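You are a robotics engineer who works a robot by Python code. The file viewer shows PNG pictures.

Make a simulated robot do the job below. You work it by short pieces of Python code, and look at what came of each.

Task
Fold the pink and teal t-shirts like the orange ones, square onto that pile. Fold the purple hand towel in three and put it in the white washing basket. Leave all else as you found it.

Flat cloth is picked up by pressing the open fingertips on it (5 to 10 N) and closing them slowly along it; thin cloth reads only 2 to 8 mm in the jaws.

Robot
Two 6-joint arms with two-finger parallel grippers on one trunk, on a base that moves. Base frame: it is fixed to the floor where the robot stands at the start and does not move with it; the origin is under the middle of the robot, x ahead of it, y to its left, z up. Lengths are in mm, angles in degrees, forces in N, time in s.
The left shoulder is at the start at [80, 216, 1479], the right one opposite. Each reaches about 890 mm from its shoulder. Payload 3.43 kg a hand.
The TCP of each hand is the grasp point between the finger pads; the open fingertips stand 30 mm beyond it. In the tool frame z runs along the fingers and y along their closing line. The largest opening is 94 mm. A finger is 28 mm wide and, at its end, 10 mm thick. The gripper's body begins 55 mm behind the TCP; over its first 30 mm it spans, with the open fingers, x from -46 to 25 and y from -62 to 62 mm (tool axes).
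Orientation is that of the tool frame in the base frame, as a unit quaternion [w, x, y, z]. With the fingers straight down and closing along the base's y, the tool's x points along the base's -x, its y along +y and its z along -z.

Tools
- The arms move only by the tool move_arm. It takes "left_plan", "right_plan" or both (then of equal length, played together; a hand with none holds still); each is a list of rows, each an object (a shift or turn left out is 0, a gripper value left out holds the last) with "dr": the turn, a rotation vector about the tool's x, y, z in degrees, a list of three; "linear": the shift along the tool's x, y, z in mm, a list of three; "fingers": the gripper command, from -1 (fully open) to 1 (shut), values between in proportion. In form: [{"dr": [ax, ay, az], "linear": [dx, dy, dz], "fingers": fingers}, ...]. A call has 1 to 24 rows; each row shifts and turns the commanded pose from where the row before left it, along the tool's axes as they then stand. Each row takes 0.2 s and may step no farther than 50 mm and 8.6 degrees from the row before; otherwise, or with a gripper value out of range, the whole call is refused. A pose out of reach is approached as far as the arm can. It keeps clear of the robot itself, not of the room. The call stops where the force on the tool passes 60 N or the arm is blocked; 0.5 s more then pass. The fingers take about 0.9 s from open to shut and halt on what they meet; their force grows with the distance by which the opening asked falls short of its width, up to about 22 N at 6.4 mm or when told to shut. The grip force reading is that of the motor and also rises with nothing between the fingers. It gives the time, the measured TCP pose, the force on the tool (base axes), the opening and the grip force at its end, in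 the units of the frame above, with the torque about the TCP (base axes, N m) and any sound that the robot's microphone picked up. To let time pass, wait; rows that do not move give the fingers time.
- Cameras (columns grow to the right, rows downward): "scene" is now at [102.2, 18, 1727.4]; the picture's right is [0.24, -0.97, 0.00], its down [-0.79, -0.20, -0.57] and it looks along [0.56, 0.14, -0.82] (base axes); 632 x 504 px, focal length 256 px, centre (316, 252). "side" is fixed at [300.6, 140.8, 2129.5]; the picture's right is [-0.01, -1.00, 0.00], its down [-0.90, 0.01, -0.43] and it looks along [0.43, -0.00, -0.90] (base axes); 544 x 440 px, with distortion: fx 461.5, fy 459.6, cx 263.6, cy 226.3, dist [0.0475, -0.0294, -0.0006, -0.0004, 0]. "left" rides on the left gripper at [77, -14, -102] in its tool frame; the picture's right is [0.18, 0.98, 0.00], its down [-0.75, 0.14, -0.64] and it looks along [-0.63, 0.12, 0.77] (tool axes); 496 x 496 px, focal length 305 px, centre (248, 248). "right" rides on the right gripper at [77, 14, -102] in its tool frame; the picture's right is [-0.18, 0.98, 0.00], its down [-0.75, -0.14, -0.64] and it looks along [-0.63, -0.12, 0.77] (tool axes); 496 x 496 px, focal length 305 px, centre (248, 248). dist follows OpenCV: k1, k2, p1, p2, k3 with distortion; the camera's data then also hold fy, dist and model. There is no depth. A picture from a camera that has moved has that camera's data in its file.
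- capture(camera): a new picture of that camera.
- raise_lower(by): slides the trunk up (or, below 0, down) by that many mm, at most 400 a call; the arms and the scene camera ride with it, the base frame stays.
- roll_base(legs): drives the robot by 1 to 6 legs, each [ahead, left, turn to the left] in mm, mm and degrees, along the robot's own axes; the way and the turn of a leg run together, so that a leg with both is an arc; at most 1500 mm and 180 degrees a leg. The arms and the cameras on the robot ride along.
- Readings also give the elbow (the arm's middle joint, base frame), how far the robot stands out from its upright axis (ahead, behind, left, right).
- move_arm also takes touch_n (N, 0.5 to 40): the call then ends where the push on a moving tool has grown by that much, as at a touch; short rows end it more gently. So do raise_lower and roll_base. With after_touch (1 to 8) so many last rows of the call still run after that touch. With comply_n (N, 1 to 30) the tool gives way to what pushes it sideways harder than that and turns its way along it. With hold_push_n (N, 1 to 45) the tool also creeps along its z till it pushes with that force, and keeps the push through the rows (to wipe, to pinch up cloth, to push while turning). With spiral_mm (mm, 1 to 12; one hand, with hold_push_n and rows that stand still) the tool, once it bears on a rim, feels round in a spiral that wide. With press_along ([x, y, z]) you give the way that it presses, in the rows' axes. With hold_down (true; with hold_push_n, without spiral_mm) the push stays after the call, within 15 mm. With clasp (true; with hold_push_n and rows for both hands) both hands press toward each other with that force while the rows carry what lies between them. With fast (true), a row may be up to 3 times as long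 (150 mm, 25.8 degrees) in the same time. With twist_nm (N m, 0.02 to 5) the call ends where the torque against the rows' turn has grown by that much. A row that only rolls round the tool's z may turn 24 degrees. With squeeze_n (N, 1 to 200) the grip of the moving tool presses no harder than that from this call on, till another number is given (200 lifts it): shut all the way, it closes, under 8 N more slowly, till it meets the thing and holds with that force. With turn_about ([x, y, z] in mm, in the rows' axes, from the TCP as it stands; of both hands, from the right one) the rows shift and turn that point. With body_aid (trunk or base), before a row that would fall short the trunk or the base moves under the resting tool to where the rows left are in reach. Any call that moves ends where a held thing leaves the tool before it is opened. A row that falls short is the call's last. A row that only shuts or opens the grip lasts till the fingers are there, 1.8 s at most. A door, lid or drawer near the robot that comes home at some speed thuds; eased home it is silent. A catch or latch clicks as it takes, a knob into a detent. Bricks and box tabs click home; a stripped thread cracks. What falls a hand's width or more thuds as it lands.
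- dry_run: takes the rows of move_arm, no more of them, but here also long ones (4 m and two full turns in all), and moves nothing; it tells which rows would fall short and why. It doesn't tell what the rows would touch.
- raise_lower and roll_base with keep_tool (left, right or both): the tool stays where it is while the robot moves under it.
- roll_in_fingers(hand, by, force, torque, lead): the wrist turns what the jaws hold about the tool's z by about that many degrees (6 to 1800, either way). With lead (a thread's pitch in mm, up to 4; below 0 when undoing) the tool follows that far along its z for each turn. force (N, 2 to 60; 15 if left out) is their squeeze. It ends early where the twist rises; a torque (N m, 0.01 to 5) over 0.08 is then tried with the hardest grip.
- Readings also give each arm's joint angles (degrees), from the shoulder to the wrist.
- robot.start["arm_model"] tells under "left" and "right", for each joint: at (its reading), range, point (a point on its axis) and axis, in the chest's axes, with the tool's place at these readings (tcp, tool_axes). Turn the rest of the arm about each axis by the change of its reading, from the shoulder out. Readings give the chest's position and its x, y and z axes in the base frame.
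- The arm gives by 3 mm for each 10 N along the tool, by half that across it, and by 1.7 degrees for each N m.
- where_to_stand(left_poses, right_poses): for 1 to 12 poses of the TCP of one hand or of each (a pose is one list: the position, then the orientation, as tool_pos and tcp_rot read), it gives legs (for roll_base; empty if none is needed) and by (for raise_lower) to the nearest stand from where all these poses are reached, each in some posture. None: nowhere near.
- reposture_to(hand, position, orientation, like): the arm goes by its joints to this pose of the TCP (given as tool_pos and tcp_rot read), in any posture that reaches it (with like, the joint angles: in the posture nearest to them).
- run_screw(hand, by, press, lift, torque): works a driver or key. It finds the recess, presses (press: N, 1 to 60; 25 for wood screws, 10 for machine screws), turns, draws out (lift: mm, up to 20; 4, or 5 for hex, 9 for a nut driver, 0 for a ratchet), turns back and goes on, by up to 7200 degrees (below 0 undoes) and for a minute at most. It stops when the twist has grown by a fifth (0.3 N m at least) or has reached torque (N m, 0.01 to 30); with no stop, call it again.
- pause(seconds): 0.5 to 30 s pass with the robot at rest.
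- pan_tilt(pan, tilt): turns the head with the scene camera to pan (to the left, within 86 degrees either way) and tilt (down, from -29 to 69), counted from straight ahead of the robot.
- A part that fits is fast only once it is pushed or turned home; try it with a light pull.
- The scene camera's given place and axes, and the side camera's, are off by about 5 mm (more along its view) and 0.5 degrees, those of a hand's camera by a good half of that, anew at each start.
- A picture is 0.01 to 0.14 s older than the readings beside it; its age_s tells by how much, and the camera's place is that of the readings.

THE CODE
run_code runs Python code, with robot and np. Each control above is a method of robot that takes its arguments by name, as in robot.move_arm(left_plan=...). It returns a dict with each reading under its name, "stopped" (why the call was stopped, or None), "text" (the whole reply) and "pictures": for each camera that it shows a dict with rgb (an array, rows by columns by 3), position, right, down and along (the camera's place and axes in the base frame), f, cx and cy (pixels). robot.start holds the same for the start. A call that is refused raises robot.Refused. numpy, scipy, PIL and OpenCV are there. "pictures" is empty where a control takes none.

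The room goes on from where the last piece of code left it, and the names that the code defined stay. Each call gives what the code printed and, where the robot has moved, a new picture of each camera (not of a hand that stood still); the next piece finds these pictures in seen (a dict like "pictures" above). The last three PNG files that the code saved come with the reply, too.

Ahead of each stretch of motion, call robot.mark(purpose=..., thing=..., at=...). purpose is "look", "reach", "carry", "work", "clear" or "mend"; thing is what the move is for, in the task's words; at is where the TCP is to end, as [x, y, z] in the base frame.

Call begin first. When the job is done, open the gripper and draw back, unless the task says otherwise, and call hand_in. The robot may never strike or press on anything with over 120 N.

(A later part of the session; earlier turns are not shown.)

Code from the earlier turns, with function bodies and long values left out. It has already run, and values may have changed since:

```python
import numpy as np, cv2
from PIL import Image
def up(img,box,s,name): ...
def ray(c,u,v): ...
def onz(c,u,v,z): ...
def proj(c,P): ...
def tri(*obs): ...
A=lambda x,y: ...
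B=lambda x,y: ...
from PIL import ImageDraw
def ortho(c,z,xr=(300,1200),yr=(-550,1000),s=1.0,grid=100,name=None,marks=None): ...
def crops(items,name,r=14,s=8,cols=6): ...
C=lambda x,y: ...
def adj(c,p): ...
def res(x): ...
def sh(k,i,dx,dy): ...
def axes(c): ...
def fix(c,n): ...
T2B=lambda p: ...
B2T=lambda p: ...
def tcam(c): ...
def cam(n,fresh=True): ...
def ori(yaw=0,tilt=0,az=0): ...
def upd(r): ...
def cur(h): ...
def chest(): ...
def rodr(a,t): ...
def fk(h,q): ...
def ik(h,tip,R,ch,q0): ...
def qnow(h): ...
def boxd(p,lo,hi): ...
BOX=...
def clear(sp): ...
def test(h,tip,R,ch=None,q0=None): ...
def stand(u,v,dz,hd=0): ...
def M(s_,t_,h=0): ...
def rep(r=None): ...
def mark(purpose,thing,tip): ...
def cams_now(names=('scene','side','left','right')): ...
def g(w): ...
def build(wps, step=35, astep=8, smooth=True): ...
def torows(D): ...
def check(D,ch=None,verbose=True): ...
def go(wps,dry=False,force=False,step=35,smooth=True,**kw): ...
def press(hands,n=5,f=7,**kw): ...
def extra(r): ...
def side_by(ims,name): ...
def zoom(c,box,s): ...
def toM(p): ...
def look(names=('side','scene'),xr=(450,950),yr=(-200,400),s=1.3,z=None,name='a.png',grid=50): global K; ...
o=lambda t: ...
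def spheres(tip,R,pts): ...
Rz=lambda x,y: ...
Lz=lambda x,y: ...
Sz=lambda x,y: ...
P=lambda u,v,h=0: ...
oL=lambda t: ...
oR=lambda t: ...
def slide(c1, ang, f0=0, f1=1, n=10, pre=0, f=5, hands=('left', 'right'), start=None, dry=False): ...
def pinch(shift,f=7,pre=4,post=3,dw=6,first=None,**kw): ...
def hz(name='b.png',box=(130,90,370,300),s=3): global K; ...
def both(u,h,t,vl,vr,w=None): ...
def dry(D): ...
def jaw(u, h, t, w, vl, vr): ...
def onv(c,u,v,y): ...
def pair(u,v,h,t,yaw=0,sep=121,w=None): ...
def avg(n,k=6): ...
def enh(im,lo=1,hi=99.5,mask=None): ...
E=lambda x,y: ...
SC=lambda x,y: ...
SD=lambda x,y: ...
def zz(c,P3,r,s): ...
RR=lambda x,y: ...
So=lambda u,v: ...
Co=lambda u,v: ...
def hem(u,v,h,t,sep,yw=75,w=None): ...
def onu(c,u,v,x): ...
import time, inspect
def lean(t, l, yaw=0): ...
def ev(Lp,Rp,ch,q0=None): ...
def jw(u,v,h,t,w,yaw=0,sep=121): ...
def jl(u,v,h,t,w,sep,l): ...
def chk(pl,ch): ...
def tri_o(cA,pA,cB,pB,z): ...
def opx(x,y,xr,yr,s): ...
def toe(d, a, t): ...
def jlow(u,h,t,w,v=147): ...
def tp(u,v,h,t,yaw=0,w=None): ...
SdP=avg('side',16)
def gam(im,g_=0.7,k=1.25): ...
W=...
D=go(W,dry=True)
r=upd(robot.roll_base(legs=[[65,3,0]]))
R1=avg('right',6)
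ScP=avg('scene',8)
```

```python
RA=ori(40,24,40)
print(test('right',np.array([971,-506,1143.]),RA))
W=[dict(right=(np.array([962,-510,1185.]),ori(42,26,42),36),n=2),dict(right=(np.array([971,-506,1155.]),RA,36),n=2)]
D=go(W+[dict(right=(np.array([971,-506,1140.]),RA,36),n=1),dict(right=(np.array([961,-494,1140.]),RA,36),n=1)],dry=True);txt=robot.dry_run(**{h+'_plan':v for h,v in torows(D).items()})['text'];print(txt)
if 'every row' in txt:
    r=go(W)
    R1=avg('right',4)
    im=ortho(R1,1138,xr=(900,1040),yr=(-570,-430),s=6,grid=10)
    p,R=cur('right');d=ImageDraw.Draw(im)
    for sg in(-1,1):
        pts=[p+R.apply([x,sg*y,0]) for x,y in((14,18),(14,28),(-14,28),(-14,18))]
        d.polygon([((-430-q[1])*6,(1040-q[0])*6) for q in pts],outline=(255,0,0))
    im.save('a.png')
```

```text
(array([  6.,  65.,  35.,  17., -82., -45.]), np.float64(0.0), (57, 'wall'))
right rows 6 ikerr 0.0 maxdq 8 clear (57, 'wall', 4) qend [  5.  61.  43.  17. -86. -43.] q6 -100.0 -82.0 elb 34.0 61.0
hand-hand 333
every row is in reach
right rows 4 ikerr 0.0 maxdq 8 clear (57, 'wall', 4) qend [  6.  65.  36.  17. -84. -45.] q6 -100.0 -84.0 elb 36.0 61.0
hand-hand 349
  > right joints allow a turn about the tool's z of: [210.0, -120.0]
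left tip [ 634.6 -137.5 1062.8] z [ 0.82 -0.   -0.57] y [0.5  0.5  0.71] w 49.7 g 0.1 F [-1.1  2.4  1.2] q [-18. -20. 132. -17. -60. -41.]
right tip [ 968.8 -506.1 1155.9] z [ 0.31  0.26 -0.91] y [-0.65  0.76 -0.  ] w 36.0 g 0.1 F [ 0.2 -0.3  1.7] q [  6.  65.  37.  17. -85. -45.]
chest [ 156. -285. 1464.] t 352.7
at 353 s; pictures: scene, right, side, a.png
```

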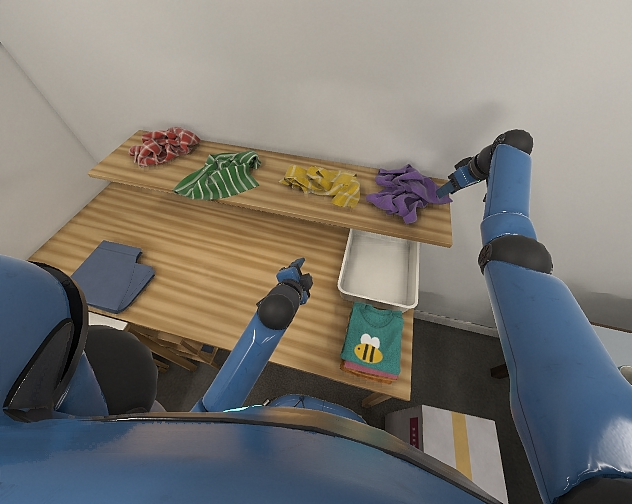

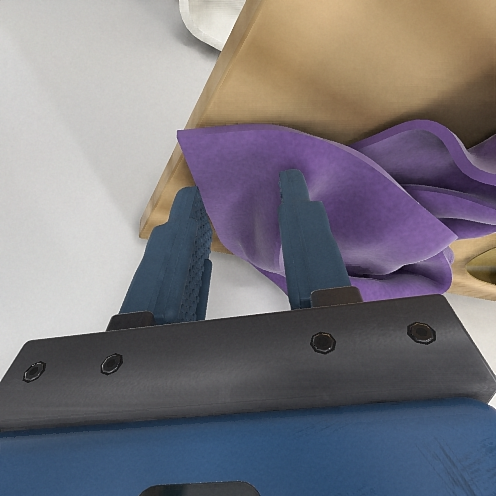

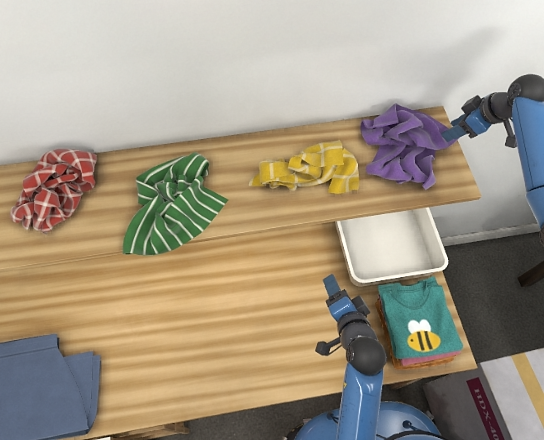

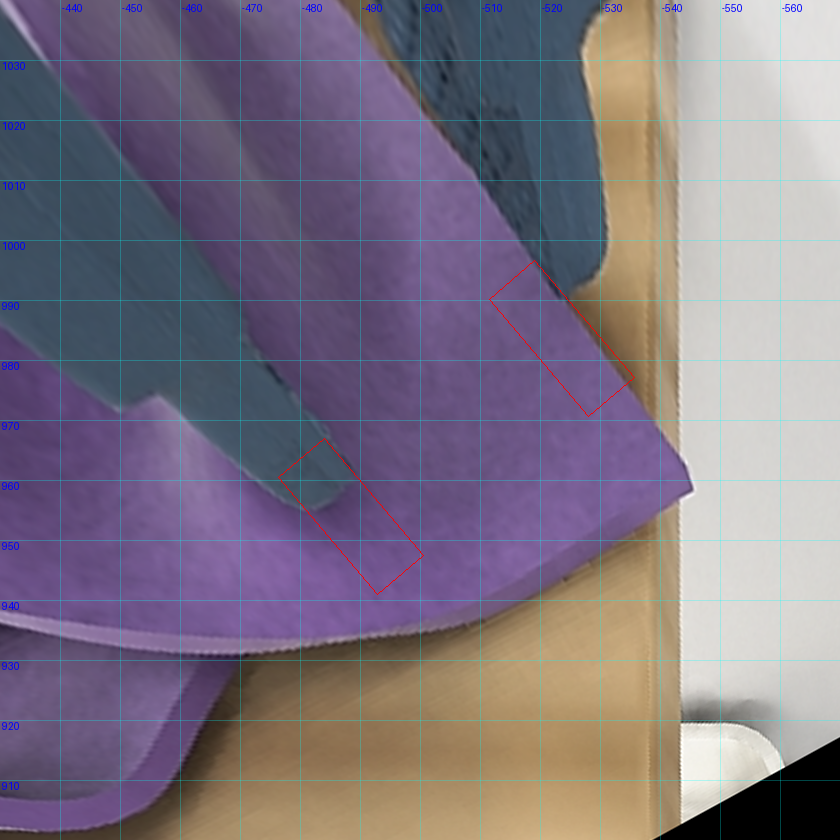

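```python
r=go([dict(right=(np.array([970.5,-507.5,1143.5]),RA,36),n=2)],smooth=False)
r=pinch({'right':[15*np.cos(np.radians(130)),15*np.sin(np.radians(130))]},f=7,pre=5,post=4)
R1=avg('right',3);zoom(R1,(100,50,400,300),3).save('a.png')
```

```text
right rows 2 ikerr 0.0 maxdq 2 clear (58, 'wall', 2) qend [  6.  65.  33.  17. -82. -46.] q6 -84.0 -82.0 elb 33.0 37.0
hand-hand 349
  > right joints allow a turn about the tool's z of: [210.0, -120.0]
left tip [ 634.4 -137.5 1062.9] z [ 0.82 -0.   -0.57] y [0.5  0.5  0.71] w 49.7 g 0.0 F [-0.9  2.4  1.2] q [-18. -20. 132. -17. -60. -41.]
right tip [ 970.7 -507.3 1144. ] z [ 0.31  0.26 -0.91] y [-0.64  0.77  0.  ] w 36.0 g 0.0 F [-1.8 -1.3  1.5] q [  6.  66.  33.  17. -82. -46.]
chest [ 156. -286. 1464.] t 353.5
  > left_mean force: [-1.27, 2.18, 1.24]
  > right_mean force: [0.16, -1.59, 7.06]
left tip [ 633.6 -137.5 1063.3] z [ 0.82 -0.   -0.57] y [0.5  0.49 0.71] w 49.7 g 0.0 F [-0.9  2.4  1.2] q [-18. -20. 132. -17. -60. -41.]
right tip [ 961.  -496.2 1139. ] z [ 0.32  0.26 -0.91] y [-0.64  0.77 -0.  ] w 4.9 g 9.9 F [-0.6 -2.1  7.1] q [  5.  61.  41.  17. -85. -44.]
chest [ 155. -285. 1464.] t 356.6
at 357 s; pictures: scene, right, side, a.png
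```

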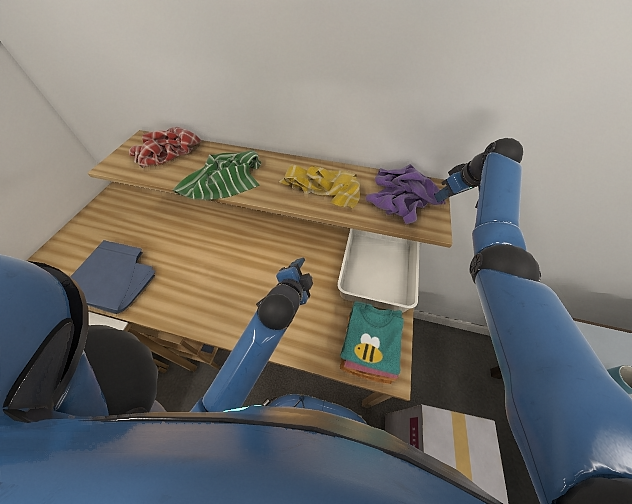

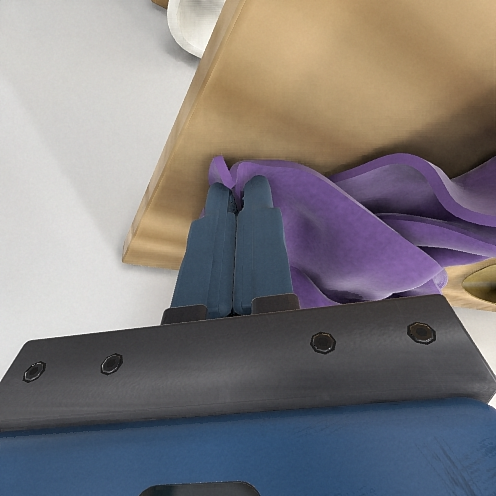

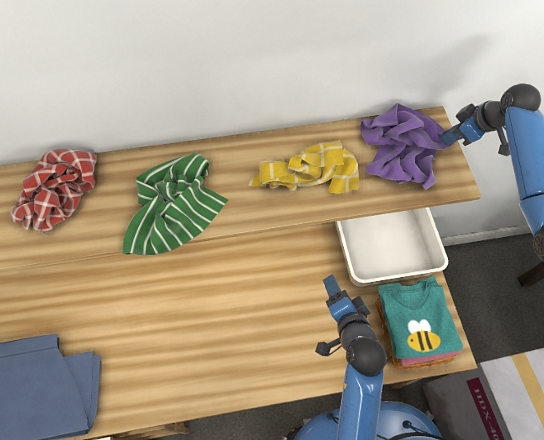

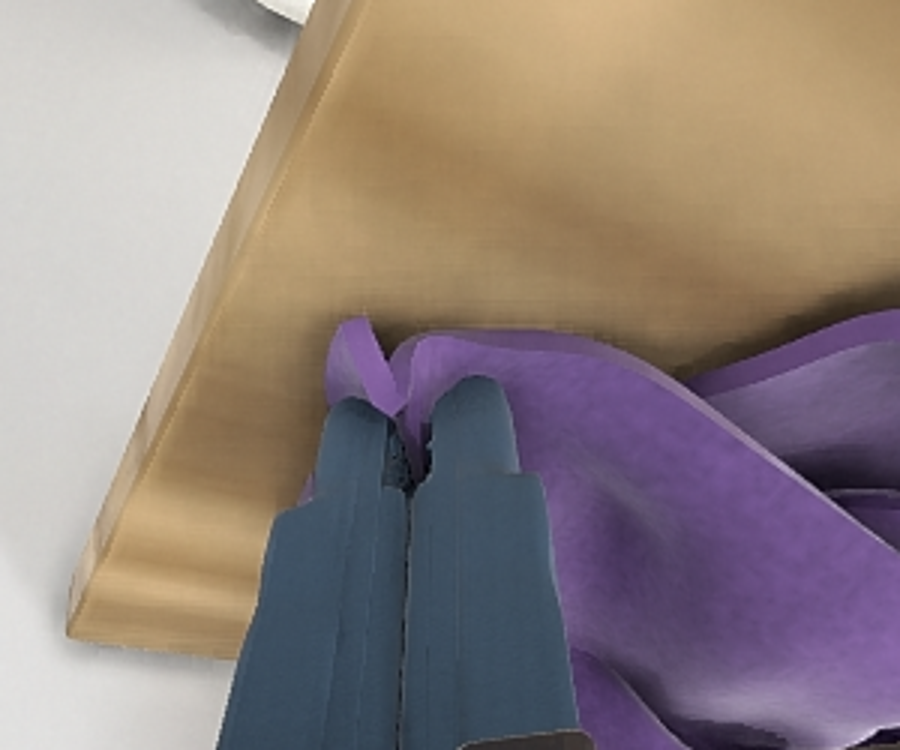

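```python
def Z(u,v,z): return np.array([u,v,z],float)
W=[dict(right=(Z(950,-492,1210),ori(48,30,36),0),n=3),dict(right=(Z(915,-465,1380),ori(72,48,26),0)),dict(right=(Z(880,-440,1570),ori(100,66,18),0))]
mark('carry','purple hand towel',Z(560,-150,1570))
D=go(W,dry=True,step=32);txt=robot.dry_run(**{h+'_plan':v for h,v in torows(D).items()})['text'];print(txt)
if 'every row' in txt:
    r=go(W,step=32)
    Sc=avg('scene',3);zoom(Sc,(300,0,632,280),3).save('a.png')
```

```text
right rows 16 ikerr 0.0 maxdq 8 clear (68, 'wall', 0) qend [   1.   67.  103.   18. -104.  -85.] q6 -105.0 -84.0 elb 41.0 103.0
hand-hand 318
every row is in reach
right rows 16 ikerr 0.0 maxdq 8 clear (68, 'wall', 0) qend [   1.   67.  103.   18. -104.  -85.] q6 -105.0 -84.0 elb 41.0 103.0
hand-hand 318
  > right joints allow a turn about the tool's z of: [250.0, -80.0]
left tip [ 634.3 -137.4 1062.9] z [ 0.82 -0.   -0.57] y [0.5  0.5  0.71] w 49.7 g 0.1 F [0.  2.2 0.3] q [-18. -20. 132. -17. -60. -41.]
right tip [ 882.4 -440.  1567.3] z [ 0.86  0.28 -0.42] y [-0.44  0.01 -0.9 ] w 4.5 g 11.4 F [-1.2 -0.8  1.7] q [   1.   68.  102.   18. -105.  -85.]
chest [ 156. -285. 1464.] t 360.9
at 361 s; pictures: scene, right, side, a.png
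```

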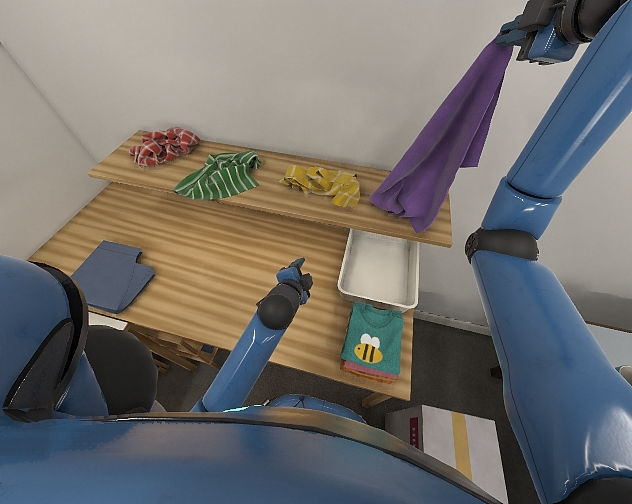

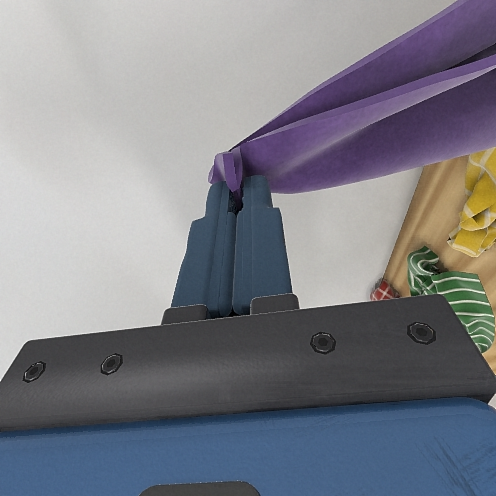

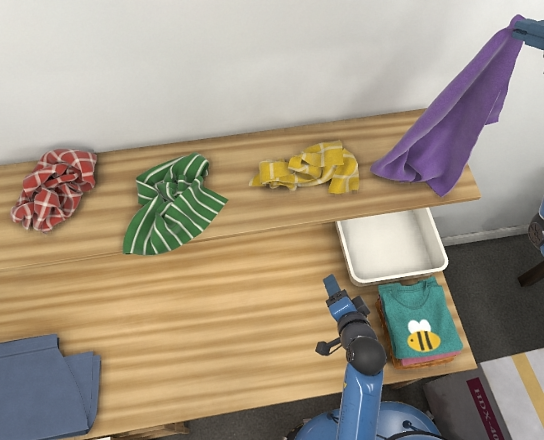

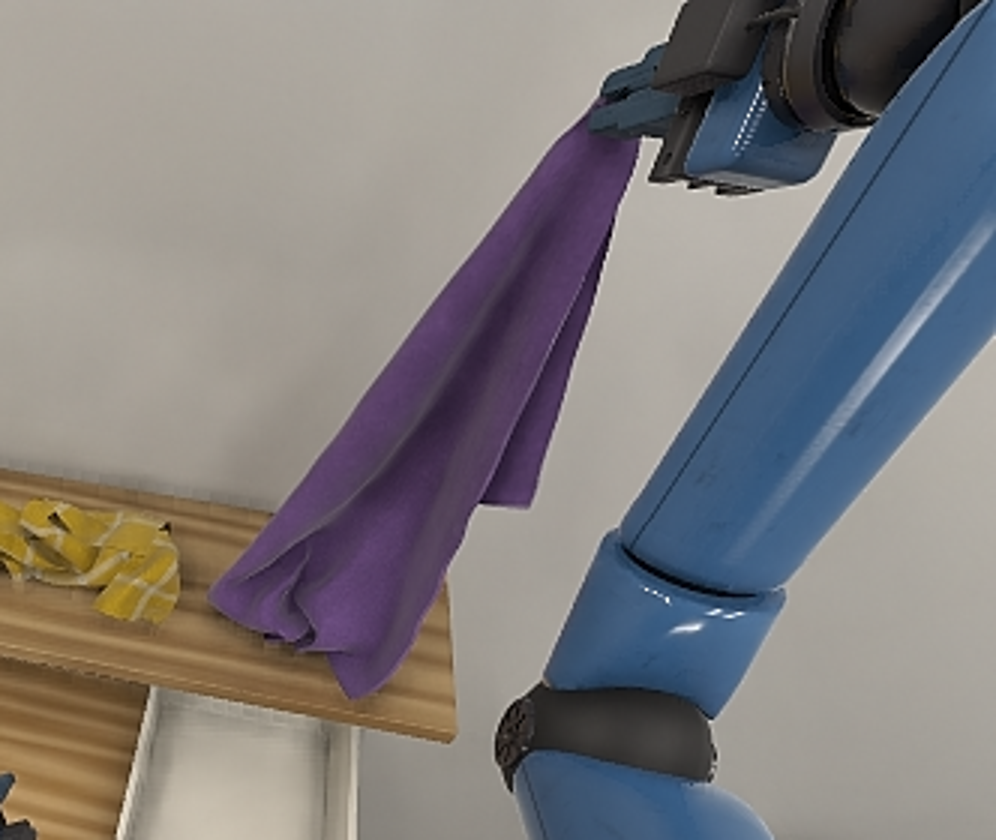

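```python
Sc=avg('scene',6);Sd=avg('side',6)
side_by([zoom(Sc,(360,20,530,240),4),zoom(Sd,(365,5,544,205),4.4)],'a.png')
print(tri((Sc,476.7,168.3),(Sd,498.5,120.5)),cur('right')[0])
print(tri((Sc,300+358/3,697/3),(Sd,441,195)))
print(tri((Sc,300+210/3,598/3),(Sd,373,170)))
```

```text
(array([ 861.9, -515. , 1325. ]), [0.3, 0.3]) [ 882.37812017 -439.98556731 1567.32733892]
(array([ 803.1, -443.3, 1127. ]), [3.4, 3.4])
(array([ 889.6, -286.4, 1143.7]), [0.5, 0.5])
at 362 s; pictures: a.png
```

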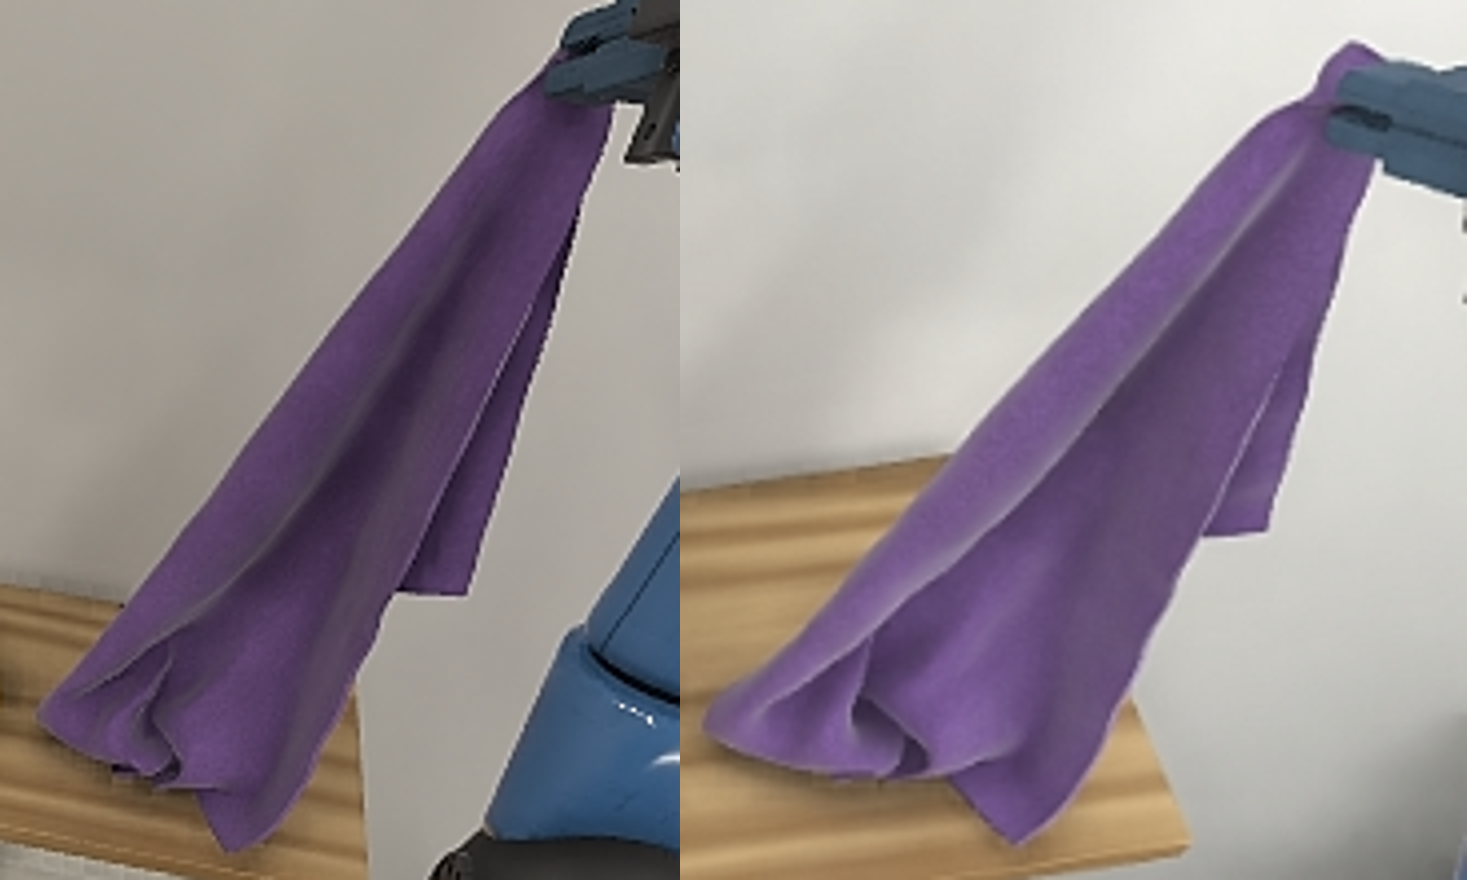

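```python
r=upd(robot.roll_base(legs=[[-290,25,0],[-10,245,0]]));extra(r);rep(r)
Sc=avg('scene',2);zoom(Sc,(300,0,632,330),3).save('a.png')
```

```text
left tip [ 332.4  128.8 1063.4] z [ 0.82 -0.   -0.57] y [0.5  0.49 0.71] w 49.7 g 0.0 F [-1.9  0.9 -1. ] q [-18. -20. 132. -17. -60. -41.]
right tip [ 579.5 -176.7 1566.7] z [ 0.86  0.28 -0.42] y [-0.44  0.01 -0.9 ] w 4.9 g 10.9 F [-1.2 -0.5  0.6] q [   1.   68.  102.   18. -105.  -85.]
chest [-147.  -19. 1464.] t 365.9
at 366 s; pictures: scene, right, left, side, a.png
```

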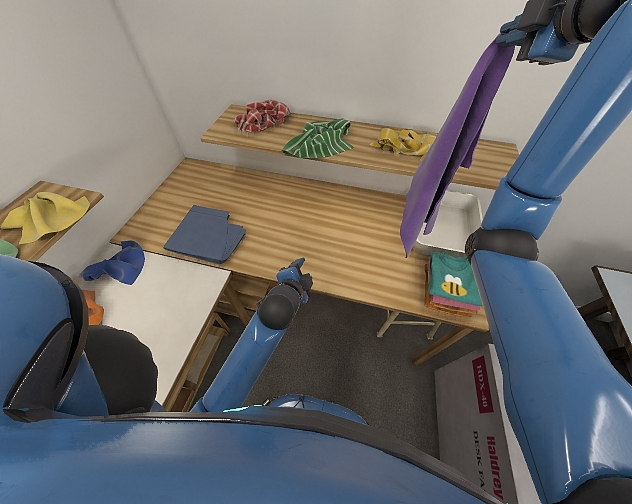

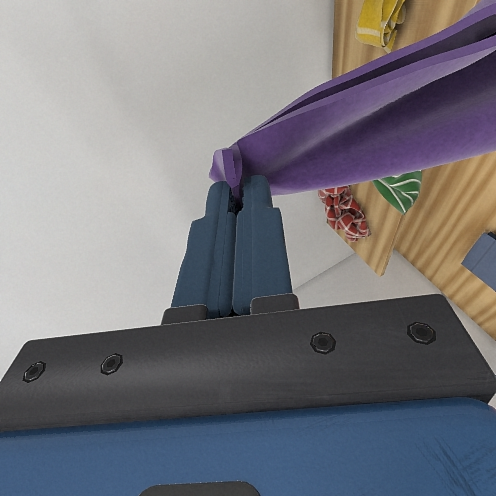

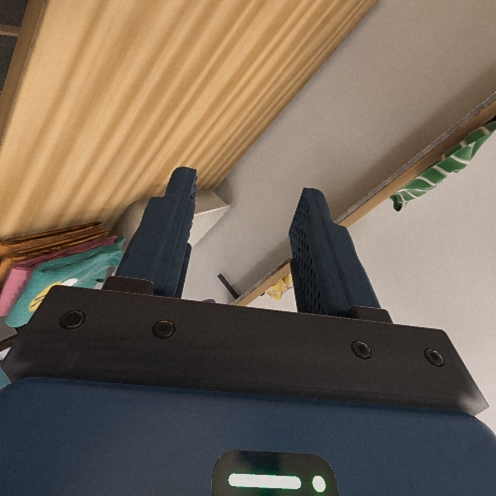

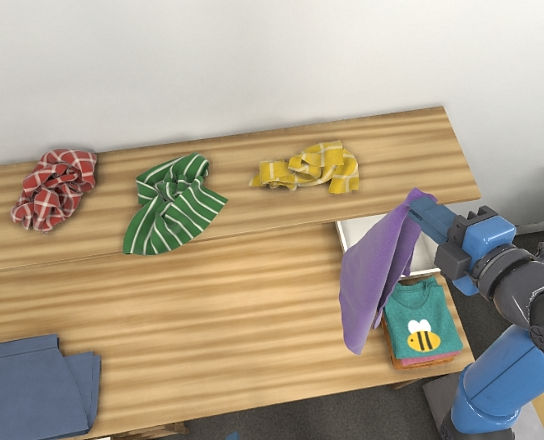

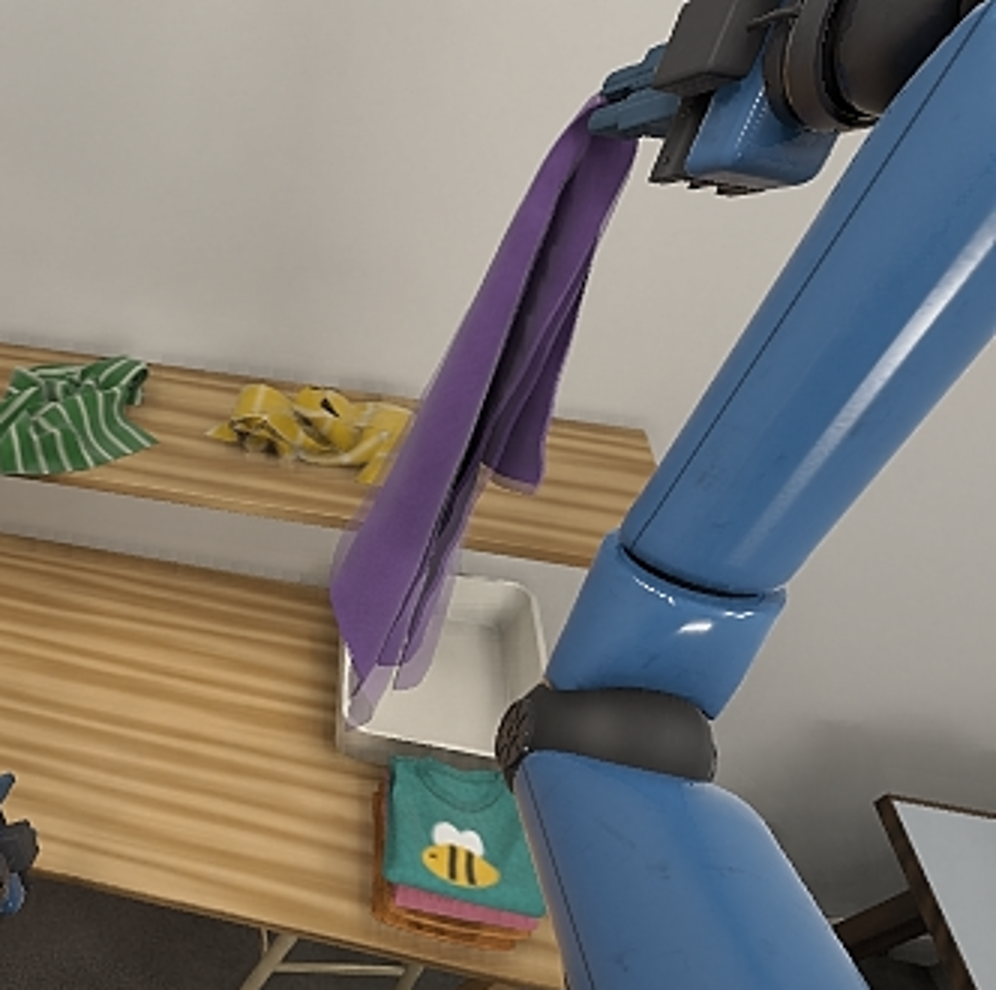

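```python
for az,yw,t in((85,165+85,66),(85,150+85,66),(75,160+75,60),(90,150+90,55),(90,130+90,66)):
    W=[dict(right=(Z(520,-110,1490),ori((100+yw)/2,(66+t)/2,(18+az)/2),0),left=(Z(380,150,1110),ori(-72,62,-40),56)),dict(right=(Z(450,-40,1400),ori(yw,t,az),0),left=(Z(440,150,1160),ori(-85,75,-85),60))]
    print('--',az,yw,t);D=go(W,dry=True)
```

```text
-- 85 250 66
left rows 16 ikerr 0.0 maxdq 11 clear (251, 'green', 16) qend [  20.   28.   79.   80. -108.  -77.] q6 -108.0 -59.0 elb 79.0 134.0
right rows 16 ikerr 98.1 maxdq 8 clear (381, 'shelf', 16) qend [   2.   48.   99.   74. -109. -172.] q6 -109.0 -101.0 elb 99.0 107.0
hand-hand 331
-- 85 235 66
left rows 16 ikerr 0.0 maxdq 11 clear (251, 'green', 16) qend [  20.   28.   79.   80. -108.  -77.] q6 -108.0 -59.0 elb 79.0 134.0
right rows 16 ikerr 45.8 maxdq 7 clear (380, 'shelf', 16) qend [   2.   48.   99.   74. -109. -172.] q6 -109.0 -102.0 elb 99.0 107.0
hand-hand 331
-- 75 235 60
left rows 16 ikerr 0.0 maxdq 11 clear (251, 'green', 16) qend [  20.   28.   79.   80. -108.  -77.] q6 -108.0 -59.0 elb 79.0 134.0
right rows 16 ikerr 51.7 maxdq 7 clear (402, 'shelf', 16) qend [   0.   48.  106.   63. -111. -172.] q6 -111.0 -104.0 elb 102.0 108.0
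hand-hand 331
-- 90 240 55
left rows 16 ikerr 0.0 maxdq 11 clear (251, 'green', 16) qend [  20.   28.   79.   80. -108.  -77.] q6 -108.0 -59.0 elb 79.0 134.0
right rows 16 ikerr 57.7 maxdq 7 clear (388, 'shelf', 16) qend [  -0.   55.   93.   70. -115. -172.] q6 -115.0 -104.0 elb 93.0 105.0
hand-hand 331
-- 90 220 66
left rows 14 ikerr 0.0 maxdq 12 clear (251, 'green', 14) qend [  20.   28.   79.   80. -108.  -77.] q6 -108.0 -59.0 elb 79.0 133.0
right rows 14 ikerr 0.0 maxdq 7 clear (376, 'shelf', 14) qend [   2.   50.   94.   77. -111. -169.] q6 -111.0 -102.0 elb 94.0 106.0
hand-hand 331
at 366 s; pictures: none, as the robot has not moved
```

```python
Sc=avg('scene',1);Sd=avg('side',1);R1=avg('right',1)
side_by([gam(zoom(Sc,(385,20,535,270),3.6)),gam(zoom(Sd,(325,175,455,365),4.7))],'a.png')
```

```text
at 370 s; pictures: a.png
```

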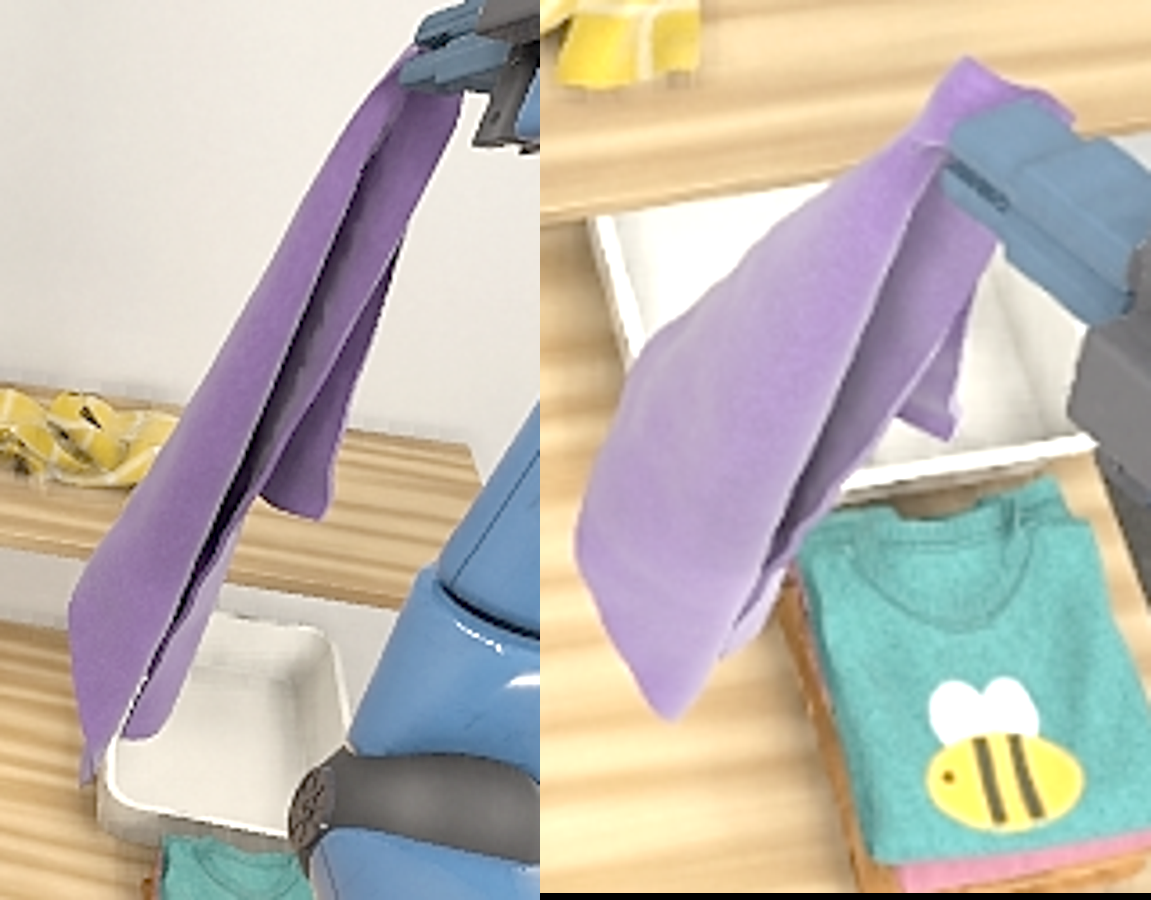

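```python
Bp,e=tri((Sc,474.4,164.2),(Sd,412.2,268.2));d=Bp-cur('right')[0];print(Bp,e,d,np.degrees(np.arctan2(d[1],d[0])),np.linalg.norm(d))
print(tri((Sc,385+88/3.6,20+785/3.6),(Sd,325+130/4.7,175+720/4.7)))
W=[dict(right=(Z(500,-40,1490),ori(145,66,50),0),left=(Z(300,270,1070),ori(-75,45,0),44)),dict(right=(Z(405,150,1390),ori(190,66,82),0),left=(Z(290,350,1060),ori(-90,35,0),38))]
D=go(W,dry=True,step=28);print(robot.dry_run(**{h+'_plan':v for h,v in torows(D).items()})['text'])
```

```text
[ 562.6 -233.6 1331. ] [4.2, 4.2] [ -16.864471    -56.92890632 -235.71947832] -106.50125898901335 243.0822560736922
(array([ 523.7, -160.2, 1069.3]), [5.0, 5.0])
left rows 16 ikerr 0.0 maxdq 9 clear (335, 'table', 0) qend [  34.   -8.  133.   19.  -95. -118.] q6 -95.0 -60.0 elb 132.0 139.0
right rows 16 ikerr 0.0 maxdq 4 clear (419, 'green', 16) qend [ -21.   44.  105.   53.  -97. -135.] q6 -105.0 -97.0 elb 102.0 112.0
hand-hand 329
every row is in reach
at 373 s; pictures: scene, side
```

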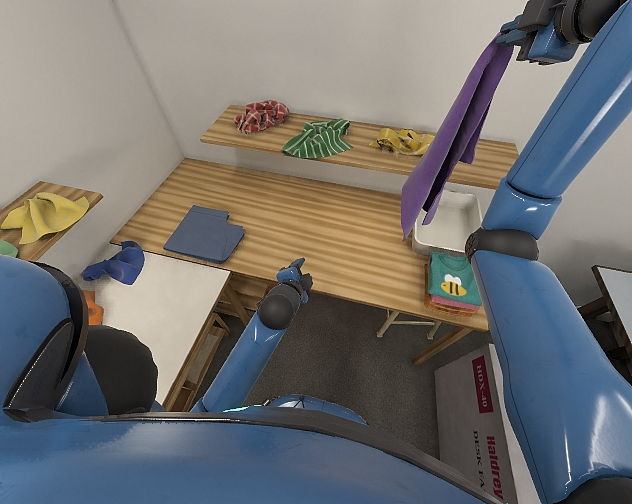

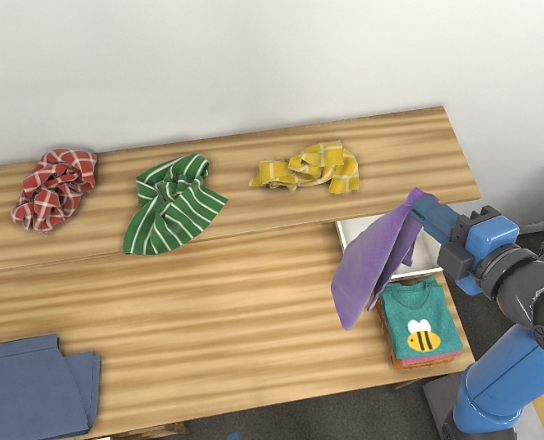

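```python
W=[dict(right=(Z(500,-40,1490),ori(158,66,53),0),left=(Z(300,270,1070),ori(-75,45,0),44)),dict(right=(Z(405,150,1380),ori(216,66,88),0),left=(Z(290,350,1060),ori(-90,35,0),38))]
mark('carry','purple hand towel',Z(520,-170,890))
r=go(W,step=24)
r=upd(robot.roll_base(legs=[[145,0,0]]));extra(r);rep(r)
Sc=avg('scene',1);Sd=avg('side',1)
side_by([gam(zoom(Sc,(130,40,380,340),3)),gam(zoom(Sd,(110,230,330,440),4.2))],'a.png')
```

```text
left rows 18 ikerr 0.0 maxdq 8 clear (335, 'table', 0) qend [  34.   -8.  133.   19.  -95. -118.] q6 -95.0 -60.0 elb 132.0 139.0
right rows 18 ikerr 0.0 maxdq 5 clear (394, 'green', 18) qend [ -20.   45.  100.   59.  -98. -160.] q6 -105.0 -98.0 elb 100.0 110.0
hand-hand 325
  > left joints allow a turn about the tool's z of: [50.0, -290.0]
  > right joints allow a turn about the tool's z of: [330.0, -10.0]
left tip [ 289.8  353.  1058.4] z [ 0.57 -0.01 -0.82] y [0.82 0.   0.57] w 37.4 g 0.0 F [-2.4 -0.1  1.5] q [  35.   -8.  133.   20.  -95. -118.]
right tip [ 405.3  154.4 1378.8] z [ 0.03  0.91 -0.41] y [ 0.61 -0.35 -0.72] w 4.5 g 10.9 F [-1.4 -0.1  1.6] q [ -20.   45.  100.   58.  -98. -160.]
chest [-147.  -14. 1464.] t 378.0
left tip [ 436.4  353.7 1058.5] z [ 0.57 -0.01 -0.82] y [0.82 0.   0.57] w 37.4 g 0.1 F [-2.3  1.5  0.6] q [  35.   -8.  133.   20.  -95. -118.]
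right tip [ 552.3  155.1 1378.2] z [ 0.03  0.91 -0.41] y [ 0.61 -0.34 -0.72] w 4.5 g 10.6 F [-0.9  0.   2.5] q [ -20.   45.  100.   58.  -98. -160.]
chest [ 1.000e+00 -1.400e+01  1.464e+03] t 380.6
at 381 s; pictures: scene, right, left, side, a.png
```

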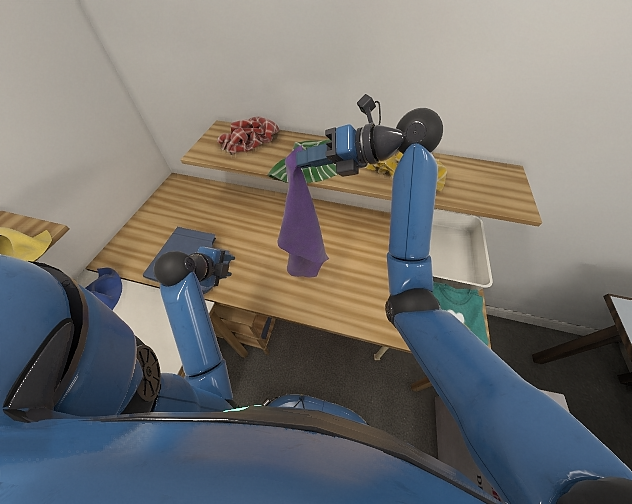

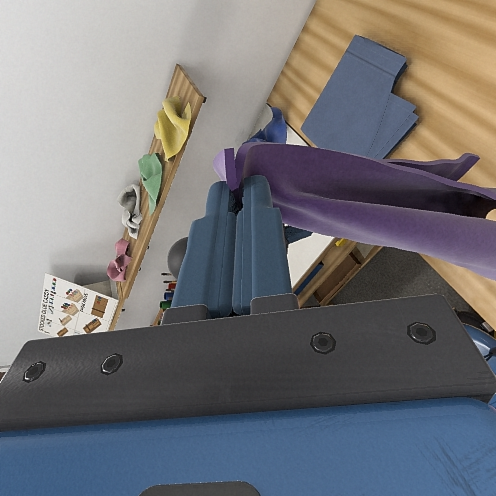

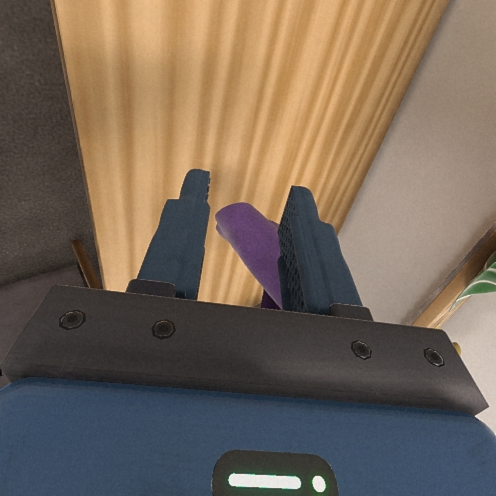

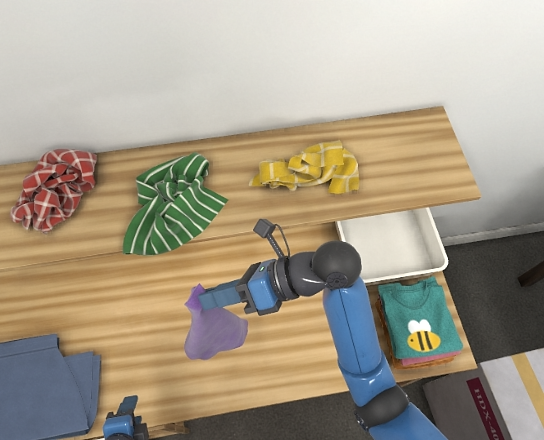

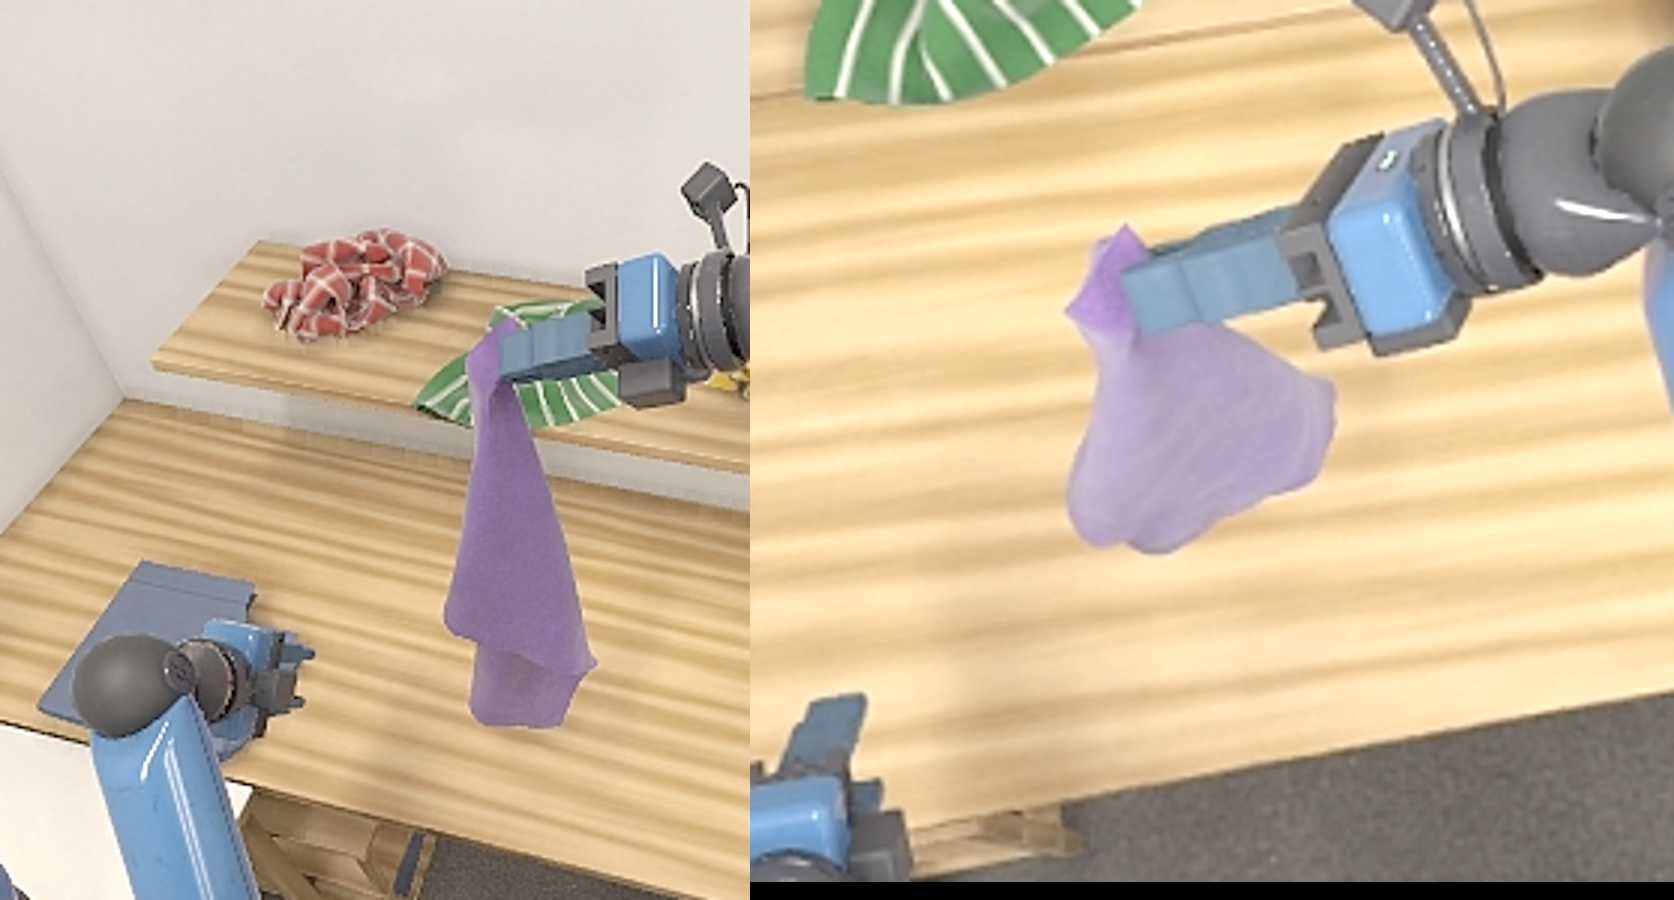

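```python
for i in range(3):
    R1=avg('right',1)
    rgb=R1['rgb'].astype(int);m=(rgb[...,2]>rgb[...,1]+15)&(rgb[...,0]>rgb[...,1]+8)
    ys,xs=np.nonzero(m[100:175,440:]);j=np.argmax(xs-ys*1.0);x,y=xs[j]+440,ys[j]+100
    o_,d=ray(R1,x,y);tip=cur('right')[0];d=d/np.linalg.norm(d)
    ts=np.linspace(150,450,301);t=ts[np.argmin(np.abs(np.linalg.norm(o_+ts[:,None]*d-tip,axis=1)-252))];b=o_+t*d-tip
    print(x,y,b.round(),np.degrees(np.arctan2(b[1],b[0])).round())
    time.sleep(.3)
gam(zoom(R1,(200,80,496,320),3.5)).save('a.png')
```

```text
449 166 [  47.   55. -242.] 49.0
458 170 [  48.   46. -243.] 43.0
452 171 [  45.   49. -243.] 48.0
at 385 s; pictures: a.png
```

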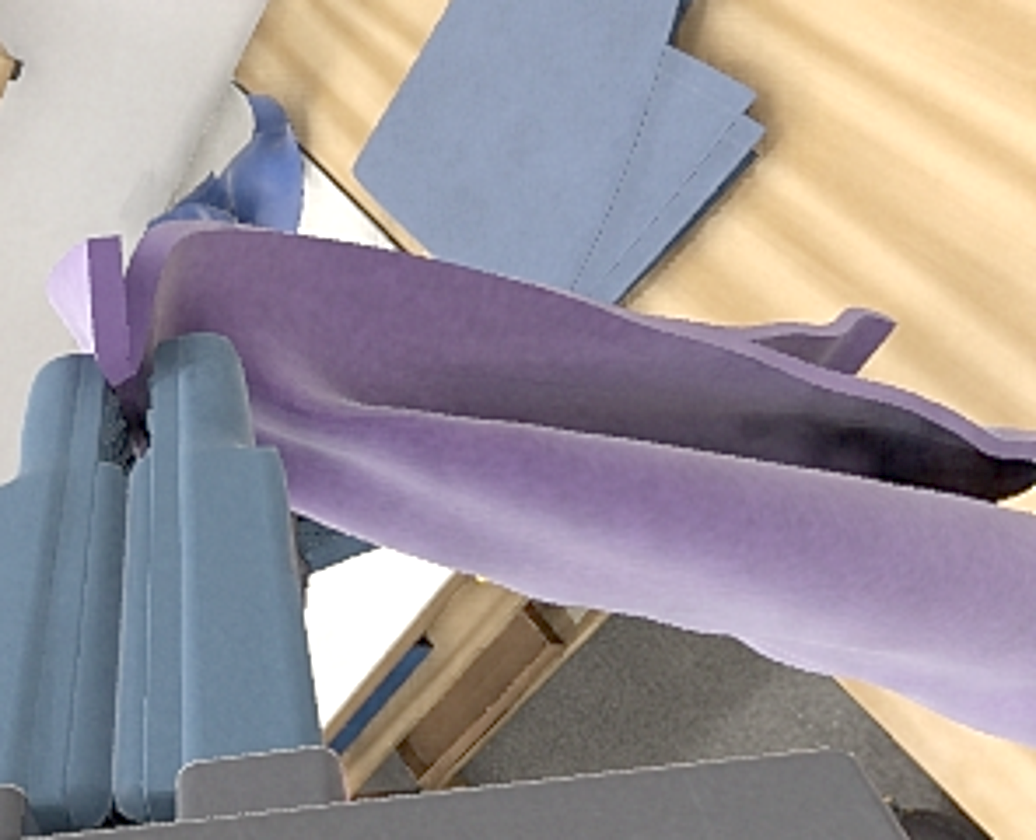

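```python
W=[dict(right=(Z(546,50,1405),ori(216,68,88),0),left=(Z(560,310,1130),ori(-95,52,-55),50)),dict(right=(Z(540,-40,1430),ori(216,70,88),0),left=(Z(610,135,1222),ori(-102,75,-102),56))]
D=go(W+[dict(left=(Z(585,-10,1190),ori(-102,75,-102),56))],dry=True,step=24);txt=robot.dry_run(**{h+'_plan':v for h,v in torows(D).items()})['text'];print(txt)
if 'every row' in txt:
    mark('reach','purple hand towel',Z(585,-10,1190))
    r=go(W,step=20)
    r=upd(robot.pause(seconds=1.5))
    L1=avg('left',1);R1=avg('right',1);Sc=avg('scene',1);Sd=avg('side',1)
    side_by([gam(Image.fromarray(c['rgb']).resize((850,850),Image.BICUBIC)) for c in (L1,R1)],'b.png')
```

```text
left rows 23 ikerr 23.0 maxdq 6 clear (95, 'green', 16) qend [   1.   35.   73.   79. -107.  -75.] q6 -115.0 -95.0 elb 61.0 133.0
right rows 23 ikerr 0.0 maxdq 2 clear (288, 'green', 0) qend [   4.   46.  109.   83. -109. -154.] q6 -109.0 -98.0 elb 100.0 109.0
hand-hand 257
left hand would fall short: row 11, 12, 13, 15 (row 11: joint 5 at its end (1 is at the shoulder); short by 24.0 mm and 6.0 degrees; another posture of the arm reaches the last pose; with body_aid the robot looks for a place from which the rows are in reach)
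at 388 s; pictures: scene, side
```

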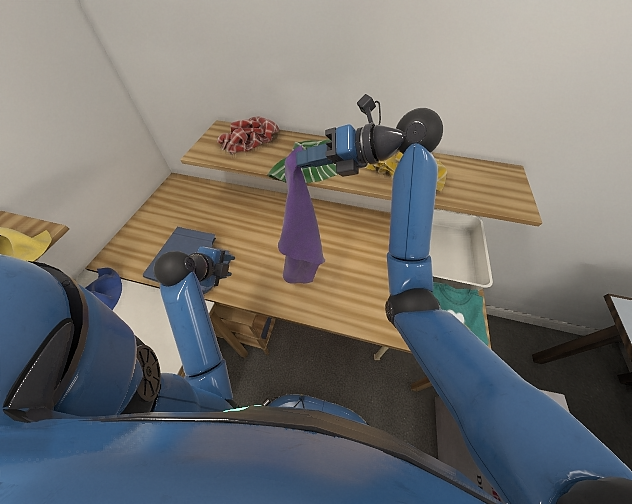

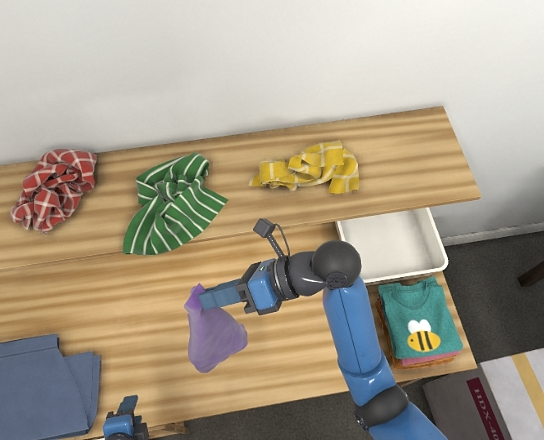

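```python
W=[dict(right=(Z(546,50,1405),ori(216,68,88),0),left=(Z(545,300,1130),ori(-88,55,-45),50)),dict(right=(Z(540,-45,1430),ori(216,70,88),0),left=(Z(595,125,1215),ori(-90,78,-90),56))]
D=go(W+[dict(left=(Z(585,-15,1190),ori(-102,75,-102),56))],dry=True,step=24);txt=robot.dry_run(**{h+'_plan':v for h,v in torows(D).items()})['text'];print(txt)
if 'every row' in txt:
    mark('reach','purple hand towel',Z(585,-15,1190))
    r=go(W,step=20)
    L1=avg('left',1);R1=avg('right',1);Sc=avg('scene',1);Sd=avg('side',1)
    side_by([gam(Image.fromarray(c['rgb']).resize((850,850),Image.BICUBIC)) for c in (L1,R1)],'b.png')
```

```text
left rows 21 ikerr 0.0 maxdq 6 clear (107, 'green', 19) qend [   1.   35.   73.   79. -106.  -75.] q6 -111.0 -95.0 elb 73.0 133.0
right rows 21 ikerr 0.0 maxdq 2 clear (288, 'green', 0) qend [   5.   46.  109.   84. -109. -155.] q6 -109.0 -98.0 elb 100.0 109.0
hand-hand 257
every row is in reach
left rows 19 ikerr 0.0 maxdq 5 clear (118, 'green', 19) qend [  17.   33.   79.   85. -110.  -71.] q6 -111.0 -95.0 elb 79.0 133.0
right rows 19 ikerr 0.0 maxdq 2 clear (288, 'green', 0) qend [   5.   46.  109.   84. -109. -155.] q6 -109.0 -98.0 elb 100.0 109.0
hand-hand 325
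  > left joints allow a turn about the tool's z of: [100.0, -240.0]
  > right joints allow a turn about the tool's z of: [320.0, -10.0]
left tip [ 594.4  125.  1216.1] z [ 0.   -0.98 -0.21] y [1. 0. 0.] w 55.6 g 0.1 F [-0.8  2.7  4.4] q [  17.   33.   79.   85. -110.  -71.]
right tip [ 537.8  -45.6 1430.5] z [ 0.03  0.94 -0.34] y [ 0.6  -0.29 -0.74] w 4.5 g 10.3 F [-1.6  0.2  1.7] q [   5.   46.  110.   83. -109. -154.]
chest [-1.000e+00 -1.500e+01  1.464e+03] t 393.3
at 394 s; pictures: scene, right, left, side, b.png
```

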